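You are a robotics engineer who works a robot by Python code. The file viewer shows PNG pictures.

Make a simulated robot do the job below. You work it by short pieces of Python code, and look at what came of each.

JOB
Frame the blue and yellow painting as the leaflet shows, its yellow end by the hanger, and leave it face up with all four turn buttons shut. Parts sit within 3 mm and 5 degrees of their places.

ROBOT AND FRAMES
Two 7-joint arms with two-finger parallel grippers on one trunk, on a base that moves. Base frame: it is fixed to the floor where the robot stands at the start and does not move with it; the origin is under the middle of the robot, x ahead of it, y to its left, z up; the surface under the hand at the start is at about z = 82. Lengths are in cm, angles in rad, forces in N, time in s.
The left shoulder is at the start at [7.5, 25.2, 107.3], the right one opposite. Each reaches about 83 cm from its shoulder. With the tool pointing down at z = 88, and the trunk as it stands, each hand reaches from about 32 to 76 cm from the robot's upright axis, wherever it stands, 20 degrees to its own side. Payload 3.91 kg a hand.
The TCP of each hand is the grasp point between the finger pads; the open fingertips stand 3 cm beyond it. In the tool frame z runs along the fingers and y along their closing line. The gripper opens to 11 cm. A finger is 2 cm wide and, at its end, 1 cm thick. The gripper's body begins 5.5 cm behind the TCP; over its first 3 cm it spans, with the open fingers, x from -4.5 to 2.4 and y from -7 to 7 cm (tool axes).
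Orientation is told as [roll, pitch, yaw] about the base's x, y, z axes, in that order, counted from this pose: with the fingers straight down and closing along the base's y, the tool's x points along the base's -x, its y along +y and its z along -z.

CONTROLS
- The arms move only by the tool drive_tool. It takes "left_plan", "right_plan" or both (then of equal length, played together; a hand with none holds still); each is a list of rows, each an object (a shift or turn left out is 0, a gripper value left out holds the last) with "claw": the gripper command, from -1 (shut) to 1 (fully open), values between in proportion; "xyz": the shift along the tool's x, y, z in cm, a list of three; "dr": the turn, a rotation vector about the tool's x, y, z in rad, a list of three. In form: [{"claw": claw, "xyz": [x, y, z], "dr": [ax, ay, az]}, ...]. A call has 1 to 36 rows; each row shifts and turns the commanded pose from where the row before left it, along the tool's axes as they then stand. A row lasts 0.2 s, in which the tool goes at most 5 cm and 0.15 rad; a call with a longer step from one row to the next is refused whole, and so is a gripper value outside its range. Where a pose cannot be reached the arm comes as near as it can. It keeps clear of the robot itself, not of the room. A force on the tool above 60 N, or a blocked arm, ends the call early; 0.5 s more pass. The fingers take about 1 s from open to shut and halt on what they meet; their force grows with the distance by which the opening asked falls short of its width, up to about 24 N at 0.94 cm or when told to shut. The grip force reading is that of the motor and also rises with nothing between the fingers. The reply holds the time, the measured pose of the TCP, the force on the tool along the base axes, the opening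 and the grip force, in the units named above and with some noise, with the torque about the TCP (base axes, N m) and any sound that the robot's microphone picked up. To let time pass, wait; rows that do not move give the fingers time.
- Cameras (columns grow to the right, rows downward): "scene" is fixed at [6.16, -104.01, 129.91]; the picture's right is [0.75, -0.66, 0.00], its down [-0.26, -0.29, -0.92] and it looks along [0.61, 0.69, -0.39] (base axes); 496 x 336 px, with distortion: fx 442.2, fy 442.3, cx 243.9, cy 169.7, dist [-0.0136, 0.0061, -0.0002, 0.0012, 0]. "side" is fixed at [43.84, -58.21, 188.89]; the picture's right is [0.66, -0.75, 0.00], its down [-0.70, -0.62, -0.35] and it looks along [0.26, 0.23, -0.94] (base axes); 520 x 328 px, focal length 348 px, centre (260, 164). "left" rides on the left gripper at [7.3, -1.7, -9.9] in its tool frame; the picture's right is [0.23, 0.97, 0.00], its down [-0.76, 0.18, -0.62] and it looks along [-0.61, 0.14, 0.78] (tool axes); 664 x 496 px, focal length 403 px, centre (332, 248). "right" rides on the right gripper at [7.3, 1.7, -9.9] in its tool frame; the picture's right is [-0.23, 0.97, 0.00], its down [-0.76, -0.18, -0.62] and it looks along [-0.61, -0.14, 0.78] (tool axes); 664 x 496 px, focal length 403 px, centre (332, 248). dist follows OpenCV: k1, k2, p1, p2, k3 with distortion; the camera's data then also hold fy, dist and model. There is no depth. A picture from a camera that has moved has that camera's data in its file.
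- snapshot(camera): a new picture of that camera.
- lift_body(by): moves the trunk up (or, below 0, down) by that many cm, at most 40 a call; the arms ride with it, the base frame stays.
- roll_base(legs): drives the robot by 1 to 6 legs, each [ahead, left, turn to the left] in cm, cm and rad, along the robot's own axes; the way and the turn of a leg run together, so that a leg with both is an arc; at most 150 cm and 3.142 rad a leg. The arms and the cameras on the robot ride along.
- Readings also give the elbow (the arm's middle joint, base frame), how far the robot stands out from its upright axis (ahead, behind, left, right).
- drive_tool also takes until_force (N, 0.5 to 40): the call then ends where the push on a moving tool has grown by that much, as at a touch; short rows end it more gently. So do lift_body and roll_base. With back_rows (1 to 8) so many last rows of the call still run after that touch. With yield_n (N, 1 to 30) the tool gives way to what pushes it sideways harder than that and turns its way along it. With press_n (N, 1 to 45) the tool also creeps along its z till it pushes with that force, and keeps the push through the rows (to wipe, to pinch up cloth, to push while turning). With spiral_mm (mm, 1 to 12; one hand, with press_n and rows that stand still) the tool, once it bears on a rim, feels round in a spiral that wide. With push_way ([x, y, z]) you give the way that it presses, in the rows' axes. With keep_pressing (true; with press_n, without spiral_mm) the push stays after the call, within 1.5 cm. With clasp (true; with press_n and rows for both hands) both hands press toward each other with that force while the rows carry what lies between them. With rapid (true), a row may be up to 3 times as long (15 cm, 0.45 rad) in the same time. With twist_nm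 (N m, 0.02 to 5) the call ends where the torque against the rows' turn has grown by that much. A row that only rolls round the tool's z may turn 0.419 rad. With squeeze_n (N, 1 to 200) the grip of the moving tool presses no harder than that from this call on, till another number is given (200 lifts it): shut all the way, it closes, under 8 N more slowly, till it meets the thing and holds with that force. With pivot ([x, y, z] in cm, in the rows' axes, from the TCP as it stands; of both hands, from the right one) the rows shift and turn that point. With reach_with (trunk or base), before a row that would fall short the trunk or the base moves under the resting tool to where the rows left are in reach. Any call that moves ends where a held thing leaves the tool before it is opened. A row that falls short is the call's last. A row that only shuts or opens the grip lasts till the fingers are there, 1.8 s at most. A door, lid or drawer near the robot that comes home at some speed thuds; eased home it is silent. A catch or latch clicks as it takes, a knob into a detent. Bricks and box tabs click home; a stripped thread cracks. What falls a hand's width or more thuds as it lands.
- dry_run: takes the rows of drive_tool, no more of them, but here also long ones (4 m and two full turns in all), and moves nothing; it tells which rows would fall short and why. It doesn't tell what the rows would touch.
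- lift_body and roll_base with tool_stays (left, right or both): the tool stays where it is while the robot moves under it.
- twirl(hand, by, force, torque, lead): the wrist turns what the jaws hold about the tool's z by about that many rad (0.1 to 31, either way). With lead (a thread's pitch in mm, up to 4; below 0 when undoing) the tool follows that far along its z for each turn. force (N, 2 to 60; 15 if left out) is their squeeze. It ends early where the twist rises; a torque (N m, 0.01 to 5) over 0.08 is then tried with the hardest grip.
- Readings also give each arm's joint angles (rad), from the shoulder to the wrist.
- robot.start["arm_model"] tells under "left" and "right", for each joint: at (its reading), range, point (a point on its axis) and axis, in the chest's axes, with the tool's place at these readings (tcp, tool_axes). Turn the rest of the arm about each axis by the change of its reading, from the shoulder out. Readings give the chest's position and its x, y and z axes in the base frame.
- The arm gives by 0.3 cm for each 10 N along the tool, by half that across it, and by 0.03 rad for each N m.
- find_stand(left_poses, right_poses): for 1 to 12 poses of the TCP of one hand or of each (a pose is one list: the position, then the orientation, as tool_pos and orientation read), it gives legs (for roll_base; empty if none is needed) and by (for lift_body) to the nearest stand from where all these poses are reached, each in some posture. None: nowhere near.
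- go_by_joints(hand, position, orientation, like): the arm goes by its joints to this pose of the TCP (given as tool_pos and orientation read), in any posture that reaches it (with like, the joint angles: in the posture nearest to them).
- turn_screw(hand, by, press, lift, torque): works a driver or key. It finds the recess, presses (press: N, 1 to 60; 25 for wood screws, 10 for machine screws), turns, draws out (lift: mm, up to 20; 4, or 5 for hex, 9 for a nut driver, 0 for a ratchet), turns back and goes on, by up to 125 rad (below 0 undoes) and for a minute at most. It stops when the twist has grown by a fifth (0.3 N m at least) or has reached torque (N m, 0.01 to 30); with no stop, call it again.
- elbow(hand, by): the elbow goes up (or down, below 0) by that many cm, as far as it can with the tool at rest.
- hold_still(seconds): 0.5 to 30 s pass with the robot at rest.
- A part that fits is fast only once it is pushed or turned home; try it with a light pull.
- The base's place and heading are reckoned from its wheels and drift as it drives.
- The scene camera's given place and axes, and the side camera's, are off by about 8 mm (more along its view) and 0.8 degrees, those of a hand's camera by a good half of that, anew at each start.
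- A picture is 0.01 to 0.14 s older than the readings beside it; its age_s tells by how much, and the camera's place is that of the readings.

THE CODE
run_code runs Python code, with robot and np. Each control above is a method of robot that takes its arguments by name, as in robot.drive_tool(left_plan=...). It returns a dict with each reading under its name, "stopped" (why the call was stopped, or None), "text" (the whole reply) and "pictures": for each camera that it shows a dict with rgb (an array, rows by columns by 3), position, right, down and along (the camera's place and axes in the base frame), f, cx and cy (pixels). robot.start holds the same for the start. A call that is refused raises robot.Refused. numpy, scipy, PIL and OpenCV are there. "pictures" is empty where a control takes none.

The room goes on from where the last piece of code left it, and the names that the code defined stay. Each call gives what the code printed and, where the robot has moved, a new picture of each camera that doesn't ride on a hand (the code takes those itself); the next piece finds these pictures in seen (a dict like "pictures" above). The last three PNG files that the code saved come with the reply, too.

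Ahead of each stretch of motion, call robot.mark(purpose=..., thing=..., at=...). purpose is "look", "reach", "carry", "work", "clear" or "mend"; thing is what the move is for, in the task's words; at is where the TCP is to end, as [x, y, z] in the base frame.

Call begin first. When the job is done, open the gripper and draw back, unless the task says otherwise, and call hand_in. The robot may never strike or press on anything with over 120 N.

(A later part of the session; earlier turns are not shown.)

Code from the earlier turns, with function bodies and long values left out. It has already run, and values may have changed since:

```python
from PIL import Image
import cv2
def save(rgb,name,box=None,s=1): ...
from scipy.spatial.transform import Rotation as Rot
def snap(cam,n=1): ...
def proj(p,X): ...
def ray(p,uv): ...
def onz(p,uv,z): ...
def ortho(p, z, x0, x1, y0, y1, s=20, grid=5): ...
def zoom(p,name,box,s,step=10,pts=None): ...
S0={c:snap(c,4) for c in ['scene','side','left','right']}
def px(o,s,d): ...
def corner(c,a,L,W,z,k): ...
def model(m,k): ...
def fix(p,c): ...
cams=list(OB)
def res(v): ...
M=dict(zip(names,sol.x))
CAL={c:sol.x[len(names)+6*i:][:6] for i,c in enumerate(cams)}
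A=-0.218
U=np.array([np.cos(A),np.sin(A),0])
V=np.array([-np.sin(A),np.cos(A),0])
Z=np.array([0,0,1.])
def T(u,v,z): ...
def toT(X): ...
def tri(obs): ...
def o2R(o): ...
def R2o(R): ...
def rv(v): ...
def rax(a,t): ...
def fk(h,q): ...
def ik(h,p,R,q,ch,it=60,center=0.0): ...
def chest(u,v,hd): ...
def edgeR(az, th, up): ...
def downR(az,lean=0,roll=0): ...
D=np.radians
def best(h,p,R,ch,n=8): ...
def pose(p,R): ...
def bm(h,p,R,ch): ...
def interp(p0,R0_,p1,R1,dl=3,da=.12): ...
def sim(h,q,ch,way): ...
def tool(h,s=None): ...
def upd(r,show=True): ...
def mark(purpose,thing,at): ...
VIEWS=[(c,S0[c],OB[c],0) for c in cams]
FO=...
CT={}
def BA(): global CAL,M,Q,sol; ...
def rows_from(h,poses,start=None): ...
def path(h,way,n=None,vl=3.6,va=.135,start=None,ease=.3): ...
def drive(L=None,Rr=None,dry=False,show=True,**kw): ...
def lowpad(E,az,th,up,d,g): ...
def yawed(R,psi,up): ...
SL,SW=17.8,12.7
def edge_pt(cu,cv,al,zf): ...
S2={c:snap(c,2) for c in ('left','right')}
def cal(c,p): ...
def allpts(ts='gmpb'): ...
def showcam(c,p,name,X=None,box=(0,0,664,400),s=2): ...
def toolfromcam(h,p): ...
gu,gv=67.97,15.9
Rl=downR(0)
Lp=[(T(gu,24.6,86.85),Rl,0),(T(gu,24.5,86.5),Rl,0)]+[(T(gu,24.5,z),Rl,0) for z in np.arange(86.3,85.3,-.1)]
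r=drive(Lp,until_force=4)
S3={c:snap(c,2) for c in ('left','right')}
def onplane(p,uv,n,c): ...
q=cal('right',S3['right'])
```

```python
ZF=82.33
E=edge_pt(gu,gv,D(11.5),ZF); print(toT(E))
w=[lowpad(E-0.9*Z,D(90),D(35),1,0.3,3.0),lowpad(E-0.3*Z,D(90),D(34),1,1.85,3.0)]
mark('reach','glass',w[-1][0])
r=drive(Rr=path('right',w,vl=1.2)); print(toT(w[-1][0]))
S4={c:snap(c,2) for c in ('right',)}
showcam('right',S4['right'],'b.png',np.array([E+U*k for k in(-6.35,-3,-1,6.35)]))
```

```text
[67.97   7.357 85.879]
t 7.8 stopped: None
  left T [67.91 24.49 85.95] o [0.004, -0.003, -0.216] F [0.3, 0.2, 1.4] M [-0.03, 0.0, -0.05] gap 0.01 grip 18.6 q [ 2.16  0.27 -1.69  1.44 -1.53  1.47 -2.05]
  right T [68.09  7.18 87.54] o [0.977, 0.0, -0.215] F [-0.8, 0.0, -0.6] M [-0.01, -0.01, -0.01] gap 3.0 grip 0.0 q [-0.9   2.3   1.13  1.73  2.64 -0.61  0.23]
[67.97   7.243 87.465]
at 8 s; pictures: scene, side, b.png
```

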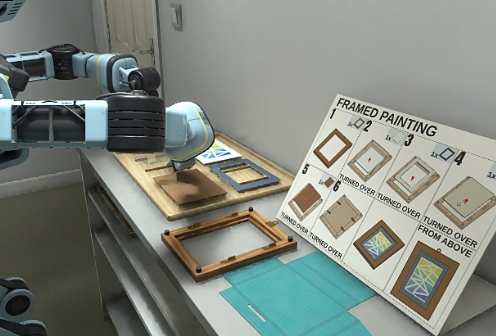

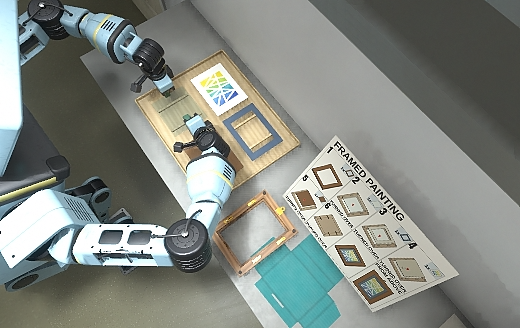

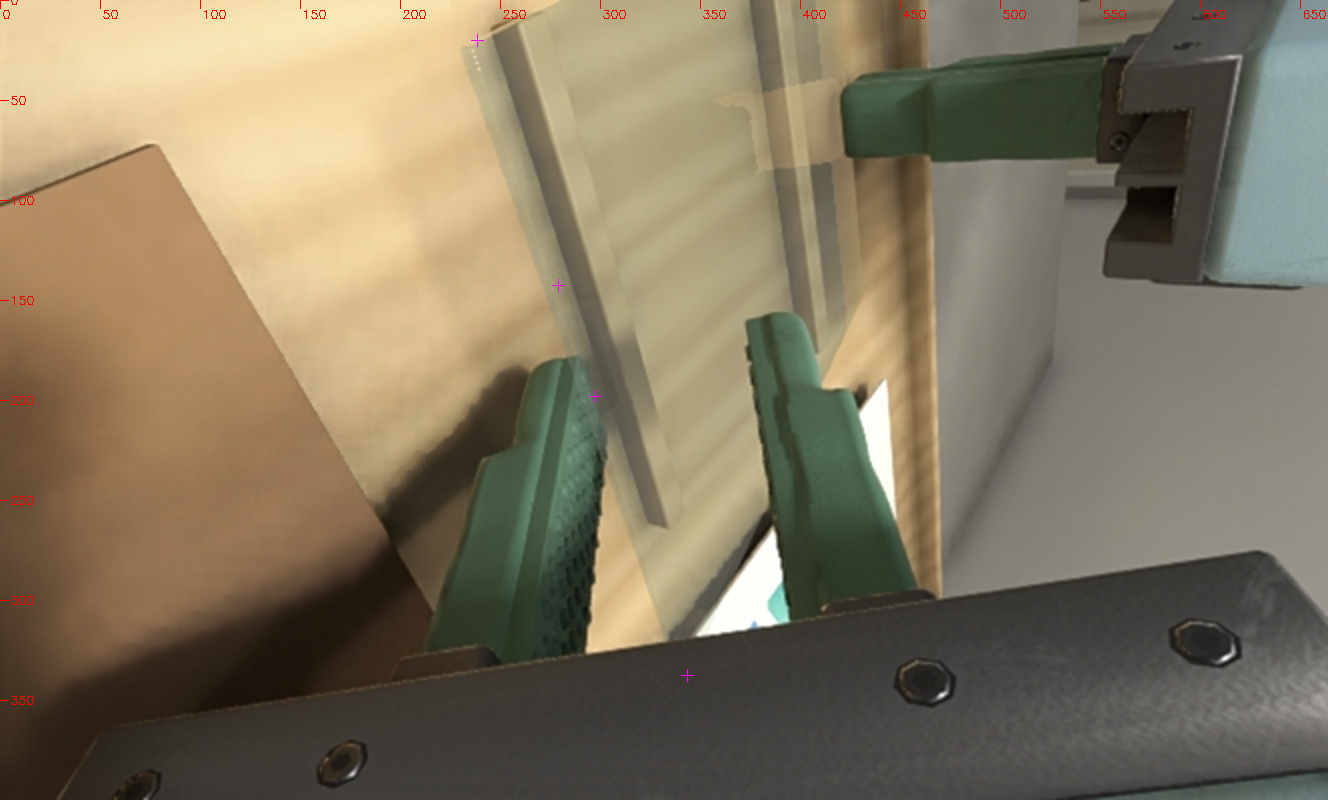

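```python
q4=cal('right',S4['right'])
def planeof(q,a,b): n=np.cross(ray(q,a),ray(q,b)); n/=np.linalg.norm(n); return n,n@q['position']
n1,c1=planeof(q,(308,5),(365,245)); n2,c2=planeof(q4,(231,24),(334,318))
for u in(62,68,73): print(toT(np.linalg.solve([n1,n2,U],[c1,c2,u])))
for uv in[(231,24),(334,318)]: print(toT(onplane(q4,uv,V,7.3)))
print(toT(onz(q4,(79,72),M['bz'])),toT(model(M,'bNL')), toT(onz(q4,(443,189),M['pz'])),toT(model(M,'pNL')),proj(q4,model(M,'pNL')))
zoom(S4['right'],'a.png',(215,0,365,330),4)
```

```text
[62.     5.763 87.343]
[68.     5.97  87.192]
[73.     6.142 87.066]
[61.675  7.3   85.617]
[73.003  7.3   85.77 ]
[61.688  4.224 83.186] [61.682  4.216 83.186] [77.698 24.692 83.282] [77.525 24.414 83.282] [441.5   188.968]
at 8 s; pictures: a.png
```

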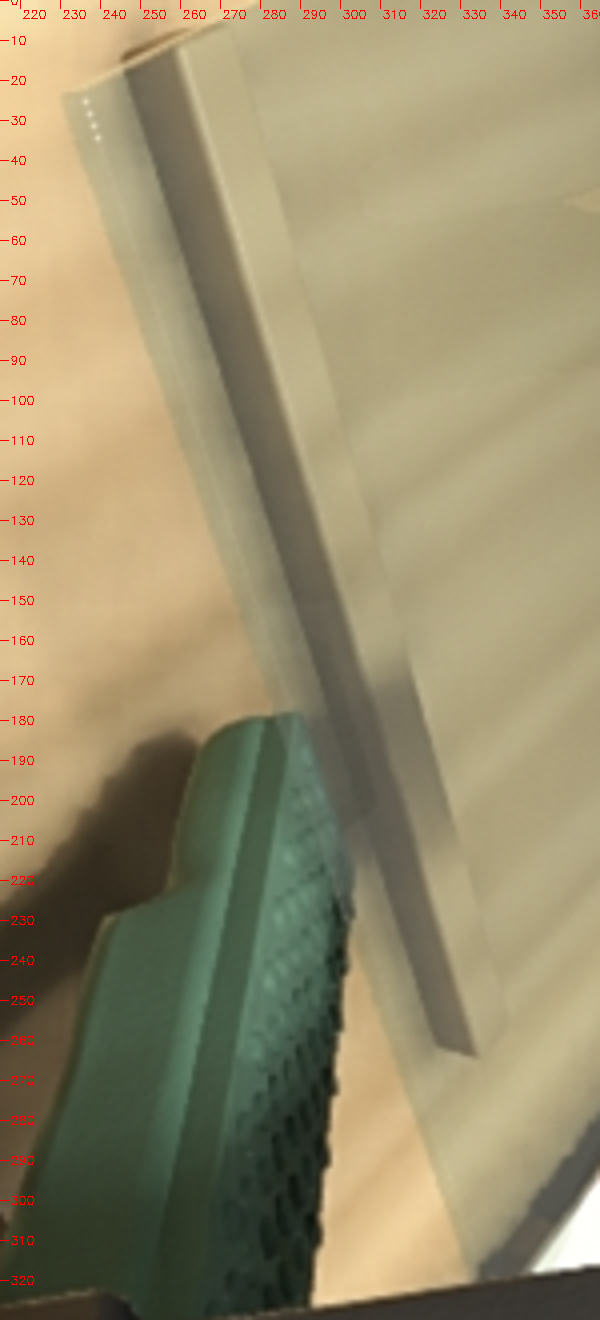

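```python
def arc_pick(cu,cv,zf,al0,th0,thf,d,t,g,up,n=5,psi=0):
    out=[]; alf=thf-np.arcsin((g-t)/2/SL)
    for s in (1-np.cos(np.linspace(0,np.pi,n+1)[1:]))/2:
        out.append(lowpad(edge_pt(cu,cv,al0+(alf-al0)*s,zf),D(90),th0+(thf-th0)*s,up,d,g))
    return out
Rp=arc_pick(gu,gv,ZF,D(10.9),D(34),D(22),1.9,.2,3.0,1)
p0,R0r=tool('right')
Rp=[(p0,R0r,3.0)]+Rp+[(Rp[-1][0],Rp[-1][1],0)]
pl,Rl=tool('left')
Lp=[(pl+Z*z+V*v,Rl,0) for z,v in[(.4,0),(1.6,0),(3.6,0),(6,0),(8,0),(9.3,0),(9.8,0)]]
mark('work','glass',Rp[-1][0])
r=drive(Lp,Rp); print(toT(Rp[-1][0]))
S5={c:snap(c,2) for c in ('left','right')}
showcam('left',S5['left'],'a.png'); showcam('right',S5['right'],'b.png')
```

```text
t 9.7 stopped: None
  left T [67.69 24.23 95.93] o [0.004, -0.003, -0.216] F [-0.4, -0.5, 0.5] M [-0.02, -0.01, 0.03] gap 0.01 grip 18.9 q [ 2.3   0.26 -1.59  1.42 -1.42  1.63 -2.07]
  right T [67.92  7.39 89.33] o [1.193, 0.004, -0.222] F [-0.3, -0.3, 0.5] M [0.22, -0.04, 0.03] gap 0.09 grip 24.5 q [-1.08  2.23  1.33  1.72  2.8  -0.63  0.04]
[67.97   7.365 89.482]
at 10 s; pictures: scene, side, a.png, b.png
```

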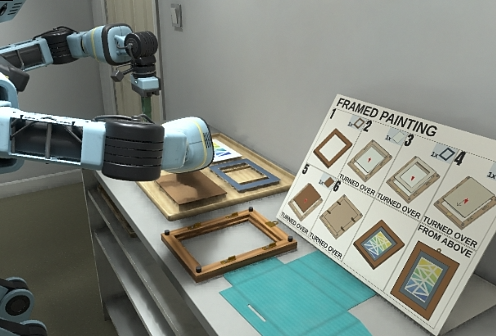

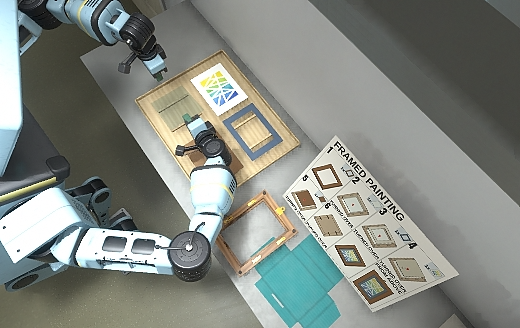

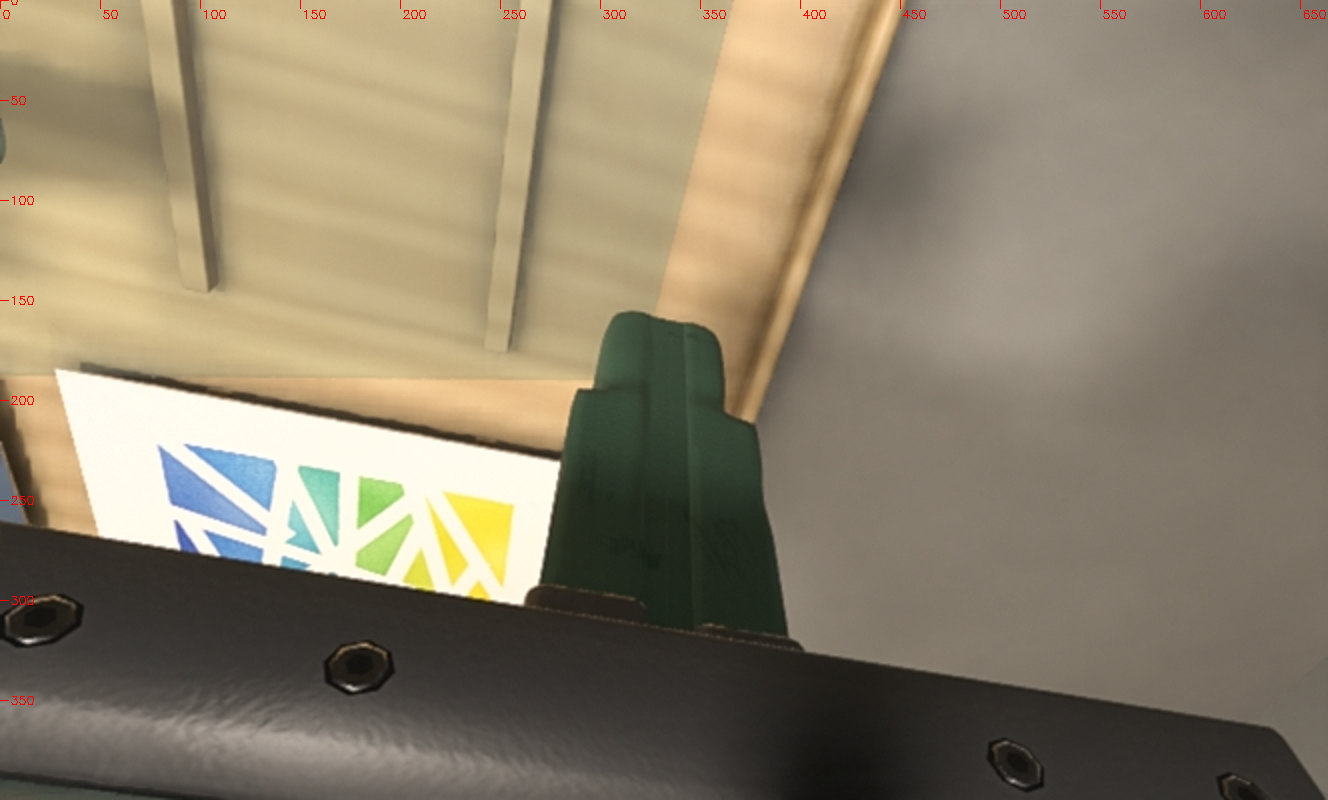

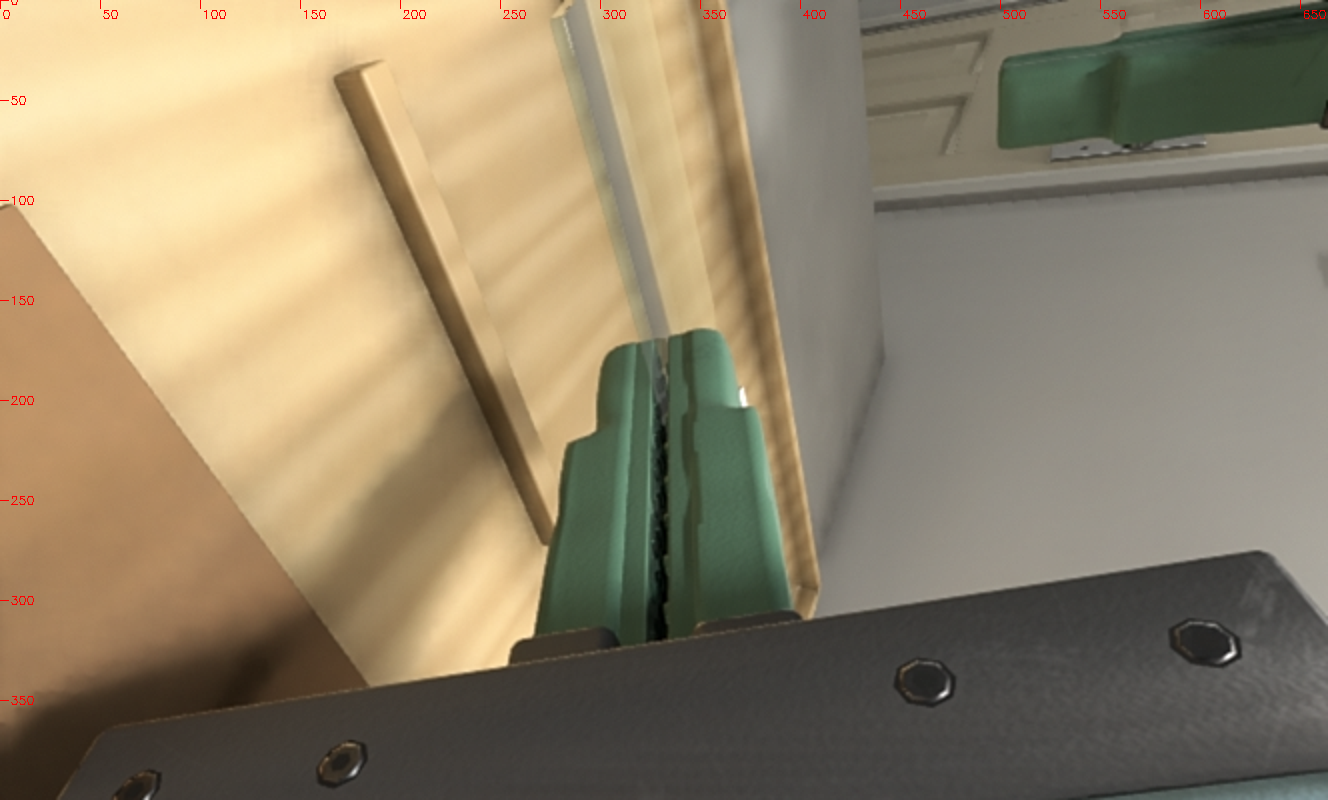

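```python
pr,Rr_=tool('right'); q=cal('left',S5['left'])
for uv in[(365,0),(328,158),(5,187),(295,190)]:
    X=onplane(q,uv,Rr_[:,1],Rr_[:,1]@pr+.1); print(toT(X),(X-pr)@Rr_)
c=fix(CT['right'],CAL['right']); print(onplane(c,(276,10),np.array([0,1.,0]),-.1),onplane(c,(276,10),np.array([0,0,1.]),1.1))
def camat(h,p,R):
    c=dict(CT[h]); c['position']=p+R@c['position']
    for k in('right','down','along'): c[k]=R@c[k]
    return fix(c,CAL[h])
for az,ln,pos in[(-55,35,(74,6,97)),(-60,35,(70,3,97)),(-70,35,(68,0,97)),(-50,35,(66,2,97))]:
    R=downR(D(az),D(ln)); print(az,ln,pos,proj(camat('left',T(*pos),R),allpts('r')).round(0).tolist(),end=' '); drive(L=[(T(*pos),R)],dry=True)
for az,ln,u in[(-40,35,84),(-40,35,81),(-50,35,81),(-40,42,83)]:
    R=downR(D(az),D(ln)); print(az,ln,u,end=' '); drive(L=[(T(u,3.5,82.6)-R@[1,0,3],R)],dry=True)
```

```text
[63.059 25.167 82.412] [ 4.902  0.1   19.06 ]
[71.877 25.255 82.328] [-3.916  0.1   19.193]
[73.966  9.542 88.551] [-6.043  0.1    2.297]
[74.263 23.59  82.975] [-6.305  0.1   17.412]
[ 6.416 -0.1    1.11 ] [ 6.417 -0.099  1.1  ]
-55 35 (74, 6, 97) [[-182.0, 15.0], [-152.0, 93.0], [107.0, 142.0], [74.0, 176.0]] every row is in reach
-60 35 (70, 3, 97) [[-49.0, 63.0], [-38.0, 129.0], [187.0, 163.0], [150.0, 195.0]] every row is in reach
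-70 35 (68, 0, 97) [[58.0, 102.0], [69.0, 162.0], [265.0, 176.0], [230.0, 211.0]] left hand would fall short: row 1 (row 1: joint 7 at its end (1 is at the shoulder); short by 1.7 cm and 0.087 rad; another posture of the arm reaches the last pose; with reach_with the robot looks for a place from which the rows are in reach)
-50 35 (66, 2, 97) [[-66.0, 33.0], [-83.0, 99.0], [179.0, 158.0], [123.0, 185.0]] every row is in reach
-40 35 84 left hand would fall short: row 1 (row 1: the arm would meet the robot's body; short by 2.6 cm and 0.087 rad; no clear posture reaches the last pose from here; it does with the base 10.0 cm ahead and 0.0 to the left; it does with the tool turned by [-0.419, -0.314, 0.0] rad about the base axes; with reach_with the robot looks for a place from which the rows are in reach)
-40 35 81 every row is in reach
-50 35 81 left hand would fall short: row 1 (row 1: joint 7 at its end (1 is at the shoulder); short by 2.1 cm and 0.087 rad; another posture of the arm reaches the last pose; with reach_with the robot looks for a place from which the rows are in reach)
-40 42 83 every row is in reach
at 10 s; pictures: scene, side
```

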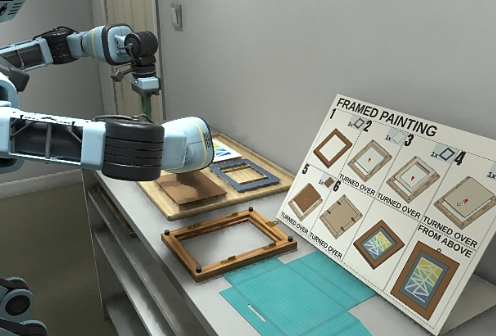

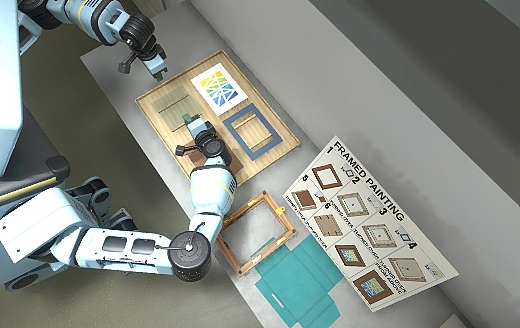

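```python
def FR():
    a=M['fa']; return np.array([M['fx'],M['fy'],0]),np.array([np.cos(a),np.sin(a),0]),np.array([-np.sin(a),np.cos(a),0])
def Fp(a,b,z): c,e1,e2=FR(); return c+a*e1+b*e2+z*Z
def toF(X): c,e1,e2=FR(); X=np.asarray(X); return np.stack([(X-c)@e1,(X-c)@e2,X[...,2]],-1)
# sheet in hand: o = middle of the far edge in tool axes, Rs = the sheet's axes in tool axes
def place_pose(H,a,b,z,th,up,daz=0):
    Rw=edgeR(M['fa']-A+daz,th,up); R=Rw@H[1].T; return (Fp(a,b,z)-R@H[0],R,0)
H=(np.array([0.03,0,19.05]),np.eye(3))
tgt=place_pose(H,8.3,0,84.4,D(20),1)
pr,Rr_=tool('right')
w=[(pr+4*Z-1*V,Rr_,0),(T(61,-14,96),edgeR(D(50),D(22),1),0),(tgt[0]+2.5*Z+1.0*V,rv([0,0,.05])@tgt[1],0),tgt]
Rp=path('right',w,vl=3.5)
pl,Rl=tool('left')
Lp=[(pl,Rl,0)]*5+path('left',[(T(66,3,97),downR(D(-60),D(35)),0)],n=len(Rp)-5)
print(len(Rp)); 
print('min gap left tips to glass far edge',min(np.linalg.norm(l[0]-(x[0]+x[1]@[0,0,19])) for l,x in zip(Lp[4:],Rp[4:])))
r=drive(Lp,Rp,dry=True)
if 'every row' in r['text']:
    mark('carry','glass',tgt[0]); r=drive(Lp,Rp); print(toT(tgt[0]),R2o(tgt[1]))
    S6={c:snap(c,3) for c in cams}
    def sheetpts(H,y=0,h='right'):
        p,R=tool(h); return np.array([p+R@(H[0]+H[1]@[x,y,z]) for x in(-SW/2,SW/2) for z in(0,-SL)])
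    showcam('left',S6['left'],'a.png',np.r_[allpts('r'),sheetpts(H)],(0,30,330,260),4); showcam('right',S6['right'],'b.png',np.r_[allpts('r'),sheetpts(H)],(100,0,450,350),3.5)
```

```text
16
min gap left tips to glass far edge 12.363412962545205
every row is in reach
t 13.4 stopped: None
  left T [66.18  3.08 96.84] o [0.002, -0.609, -1.271] F [-0.4, -0.2, 0.8] M [0.01, 0.02, 0.02] gap 0.01 grip 19.1 q [ 2.18  0.03 -1.49  1.48 -1.72  1.08 -2.77]
  right T [ 54.98 -32.2   91.21] o [1.227, 0.001, -1.772] F [0.2, -0.7, -1.0] M [0.04, 0.08, 0.0] gap 0.08 grip 24.0 q [-0.5   0.76  0.99  2.39  0.85 -0.5   1.91]
[ 54.93  -32.312  90.915] [ 1.222  0.    -1.773]
at 13 s; pictures: scene, side, a.png, b.png
```

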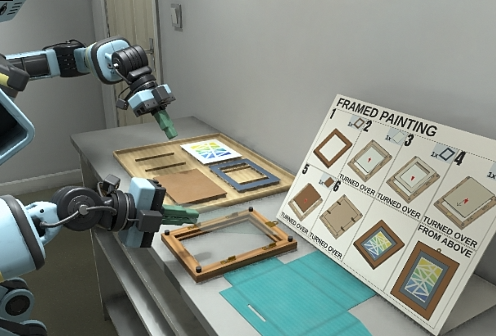

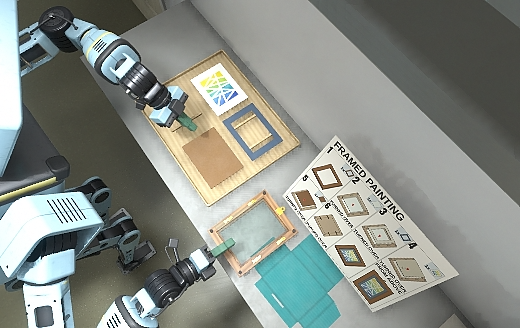

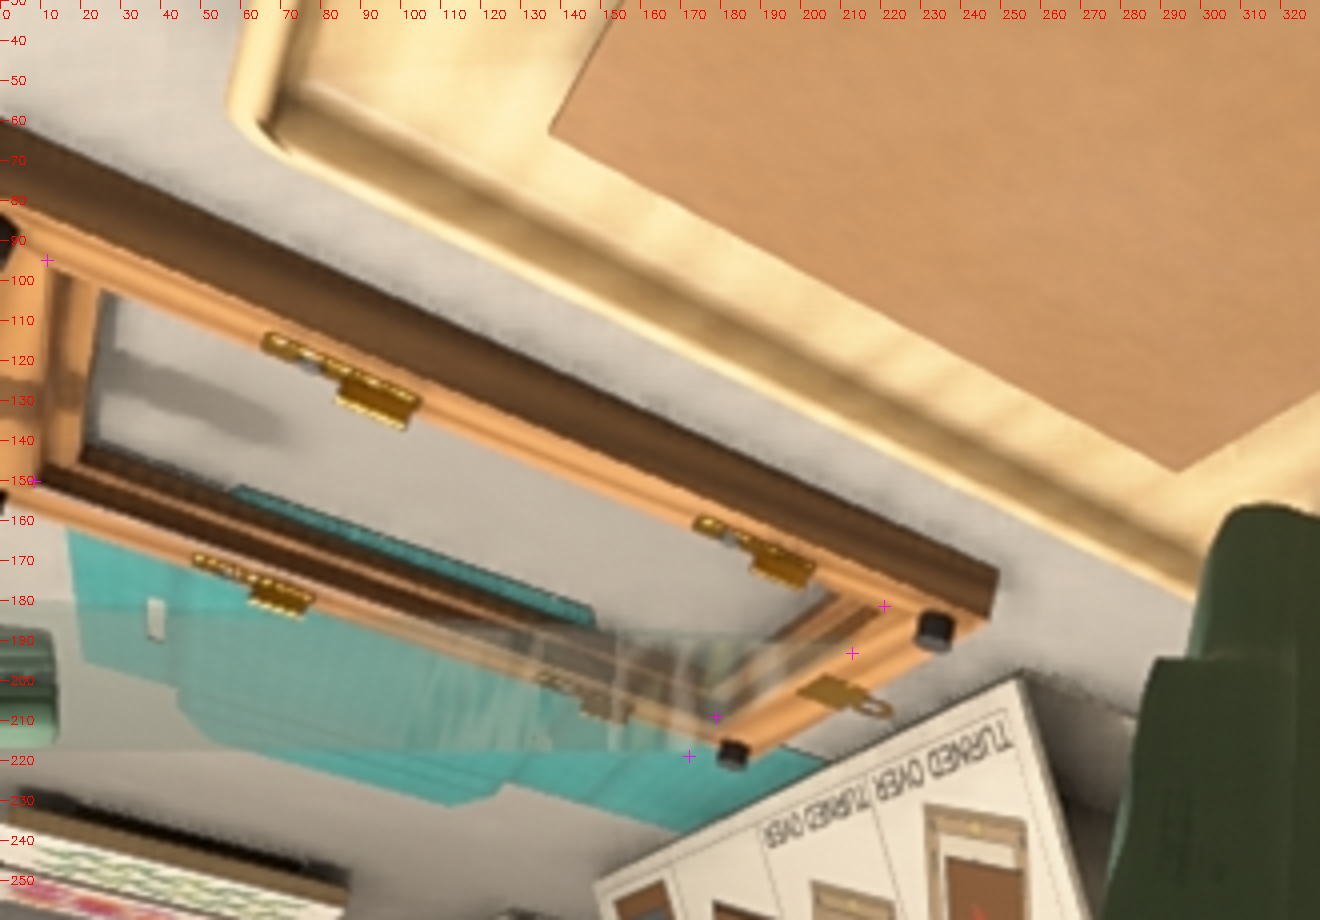

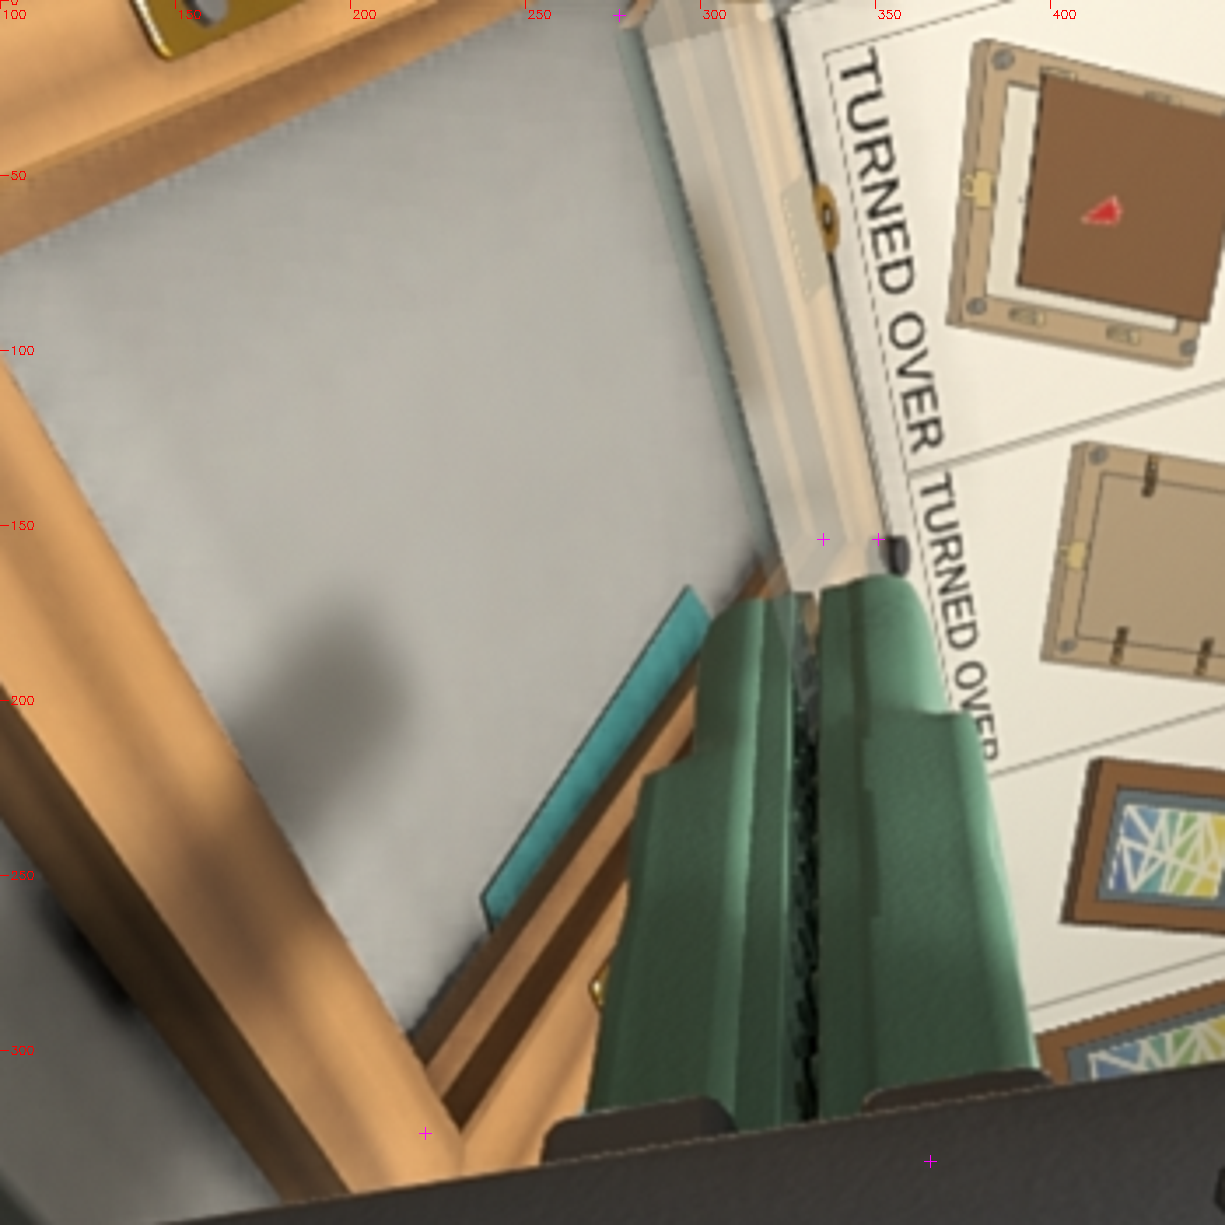

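```python
def loops(m=None,ts='frlou'):
    m=m or M; return [np.array([model(m,t+k) for k in('NL','FL','FR','NR')]) for t in ts]
def sheetloop(H,y=0,pose=None):
    p,R=pose or tool('right'); return np.array([p+R@(H[0]+H[1]@[x,y,z]) for x,z in[(-SW/2,0),(SW/2,0),(SW/2,-SL),(-SW/2,-SL)]])
def wire(q,name,box,s,Ls,cols=None,step=20):
    im=zoom(q,None,box,s,step)
    for i,Lp in enumerate(Ls):
        col=(cols or [(255,0,255),(0,255,0),(0,200,255),(255,255,0),(255,0,0),(0,0,255),(255,255,255)])[i%7]
        for a,b in zip(Lp,np.roll(Lp,-1,0)):
            X=a+(b-a)*np.linspace(0,1,19)[:,None]; X=X[(X-q['position'])@q['along']>1]
            for u,v in proj(q,X): cv2.circle(im,(int(round((u-box[0])*s)),int(round((v-box[1])*s))),2,col,-1)
    Image.fromarray(im).save(name)
a,B=toolfromcam('right',S6['right']); print(toT(a),R2o(B))
wire(cal('right',S6['right']),'a.png',(0,0,450,380),3,loops()+[sheetloop(H)])
wire(cal('side',S6['side']),'b.png',(195,180,310,290),10,loops(ts='fr')+[sheetloop(H)])
wire(cal('scene',S6['scene']),'c.png',(140,185,310,290),8,loops(ts='fr')+[sheetloop(H)])
```

```text
[ 54.991 -32.333  91.294] [ 1.227 -0.001 -1.77 ]
at 13 s; pictures: a.png, b.png, c.png
```

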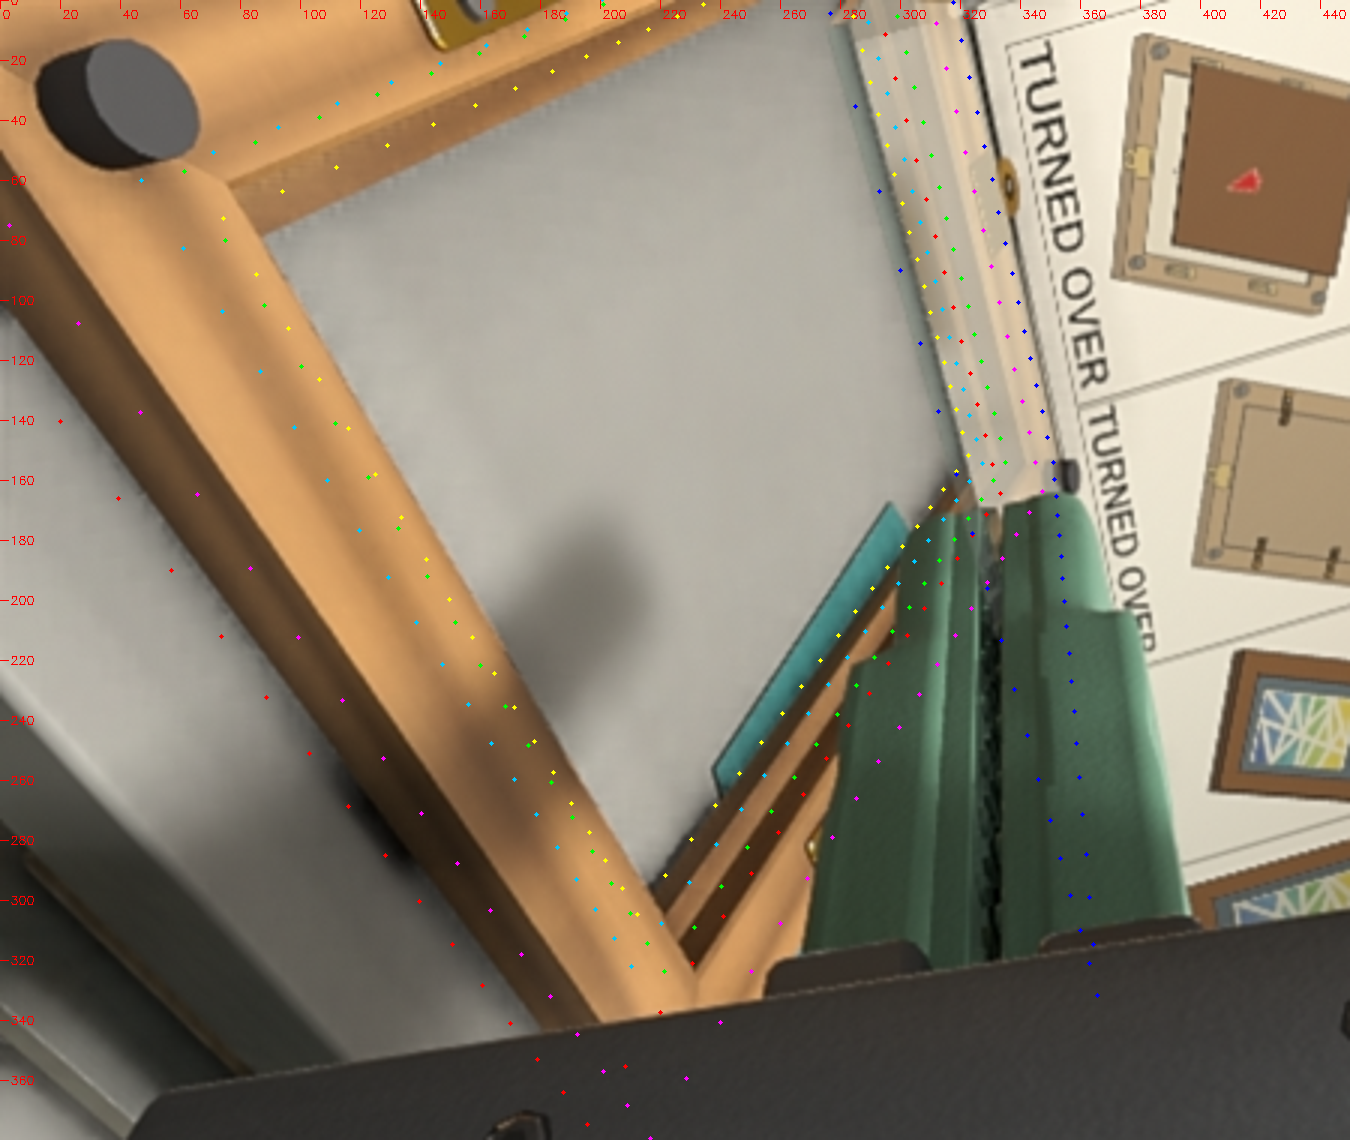

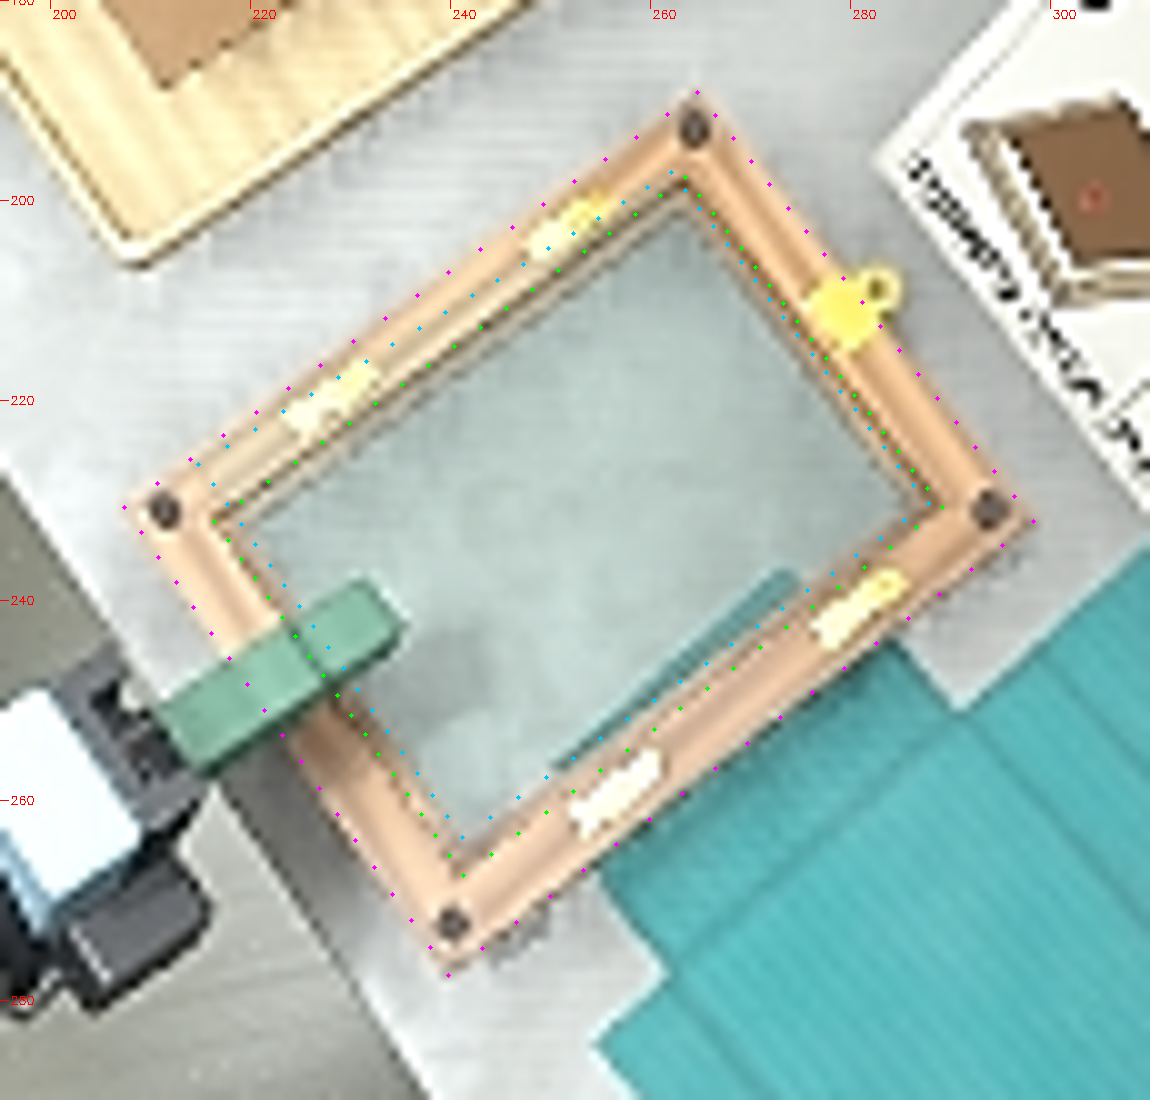

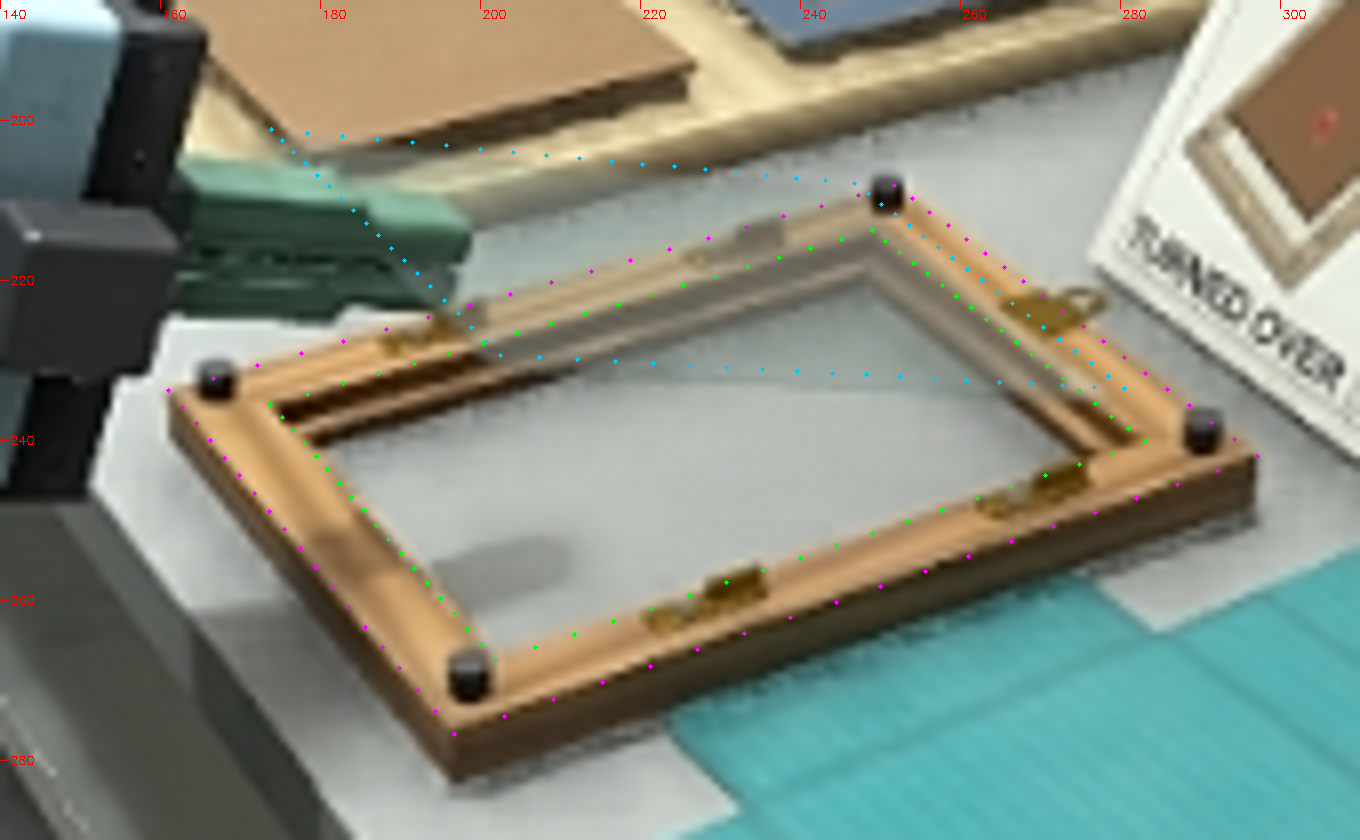

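```python
from scipy.ndimage import map_coordinates, gaussian_filter
def ldist(q,a,b,uv):
    n=np.cross(a-q['position'],b-q['position']); n/=np.linalg.norm(n)
    uv=np.atleast_2d(uv); x=(uv[:,0]-q['cx'])/q['f']; y=(uv[:,1]-q['cy'])/q.get('fy',q['f'])
    if 'dist' in q: x,y=cv2.undistortPoints(np.stack([x,y],1)[:,None],np.eye(3),np.array(q['dist']))[:,0].T
    l=np.array([n@q['right'],n@q['down'],n@q['along']]); return (l[0]*x+l[1]*y+l[2])/np.hypot(l[0],l[1])*q['f']
def snapline(img,p0,p1,w=2.5,seg=2):
    """move a rough picture line onto the strongest edge near it; gives points on it"""
    p0=np.array(p0,float); p1=np.array(p1,float); d=p1-p0; Ln=np.linalg.norm(d); n=np.array([-d[1],d[0]])/Ln; out=[]
    img=img.astype(float); img=img[...,None] if img.ndim==2 else img
    for k in range(seg):
        t=np.linspace(k/seg,(k+1)/seg,max(5,int(Ln/seg))); o=np.arange(-w-1,w+1.01,.1)
        P_=p0+t[:,None,None]*d+o[None,:,None]*n
        pr=np.stack([map_coordinates(img[...,c],[P_[...,1]-.5,P_[...,0]-.5],order=1,mode='nearest').mean(0) for c in range(img.shape[2])],1)
        g=np.linalg.norm(gaussian_filter(pr,(5,0),order=(1,0),mode='nearest'),axis=1); g[:10]=0; g[-10:]=0
        out.append(p0+t.mean()*d+o[g.argmax()]*n)
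    return np.array(out)
SIDE={'N':('NL','NR'),'F':('FL','FR'),'L':('NL','FL'),'R':('NR','FR')}
im=S6['right']['rgb']
z35=lambda a,b:(100+a/3.5,b/3.5)
LR={'rN':((80,67),(228,316)),'fN':((3,55),(198,336)),'uN':((8,108),(100,232)),'rL':((80,61),(135,39.5)),'oL':((95,75),(245,4)),'rR':(z35(467,1120),z35(622,893)),'lR':(z35(445,1083),z35(626,836)),'oR':(z35(428,1055),z35(630,773))}
LR={k:snapline(im,*v) for k,v in LR.items()}
print(LR)
zoom(S6['right'],'a.png',(265,0,375,185),7,pts=None)
for c,box,nm in[('side',(195,180,310,290),'b.png'),('scene',(160,190,300,260),'c.png')]:
    a=S6[c]['rgb'].astype(float); b=S0[c]['rgb'].astype(float)
    zoom(np.clip(128+3*(a-b*np.median(a/np.maximum(b,1))),0,255).astype(np.uint8),nm,box,10)
```

```text
{'rN': array([[116.914, 129.301],
       [190.398, 254.108]]), 'fN': array([[ 51.75 , 125.25 ],
       [148.839, 266.035]]), 'uN': array([[ 30.036, 139.715],
       [ 75.956, 201.775]]), 'rL': array([[ 92.913,  53.483],
       [120.34 ,  42.547]]), 'oL': array([[132.628,  57.521],
       [207.671,  22.112]]), 'rR': array([[244.665, 303.898],
       [266.065, 270.962]]), 'lR': array([[240.878, 292.377],
       [265.445, 256.145]]), 'oR': array([[238.015, 282.217],
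       [266.466, 241.641]])}
at 13 s; pictures: a.png, b.png, c.png
```

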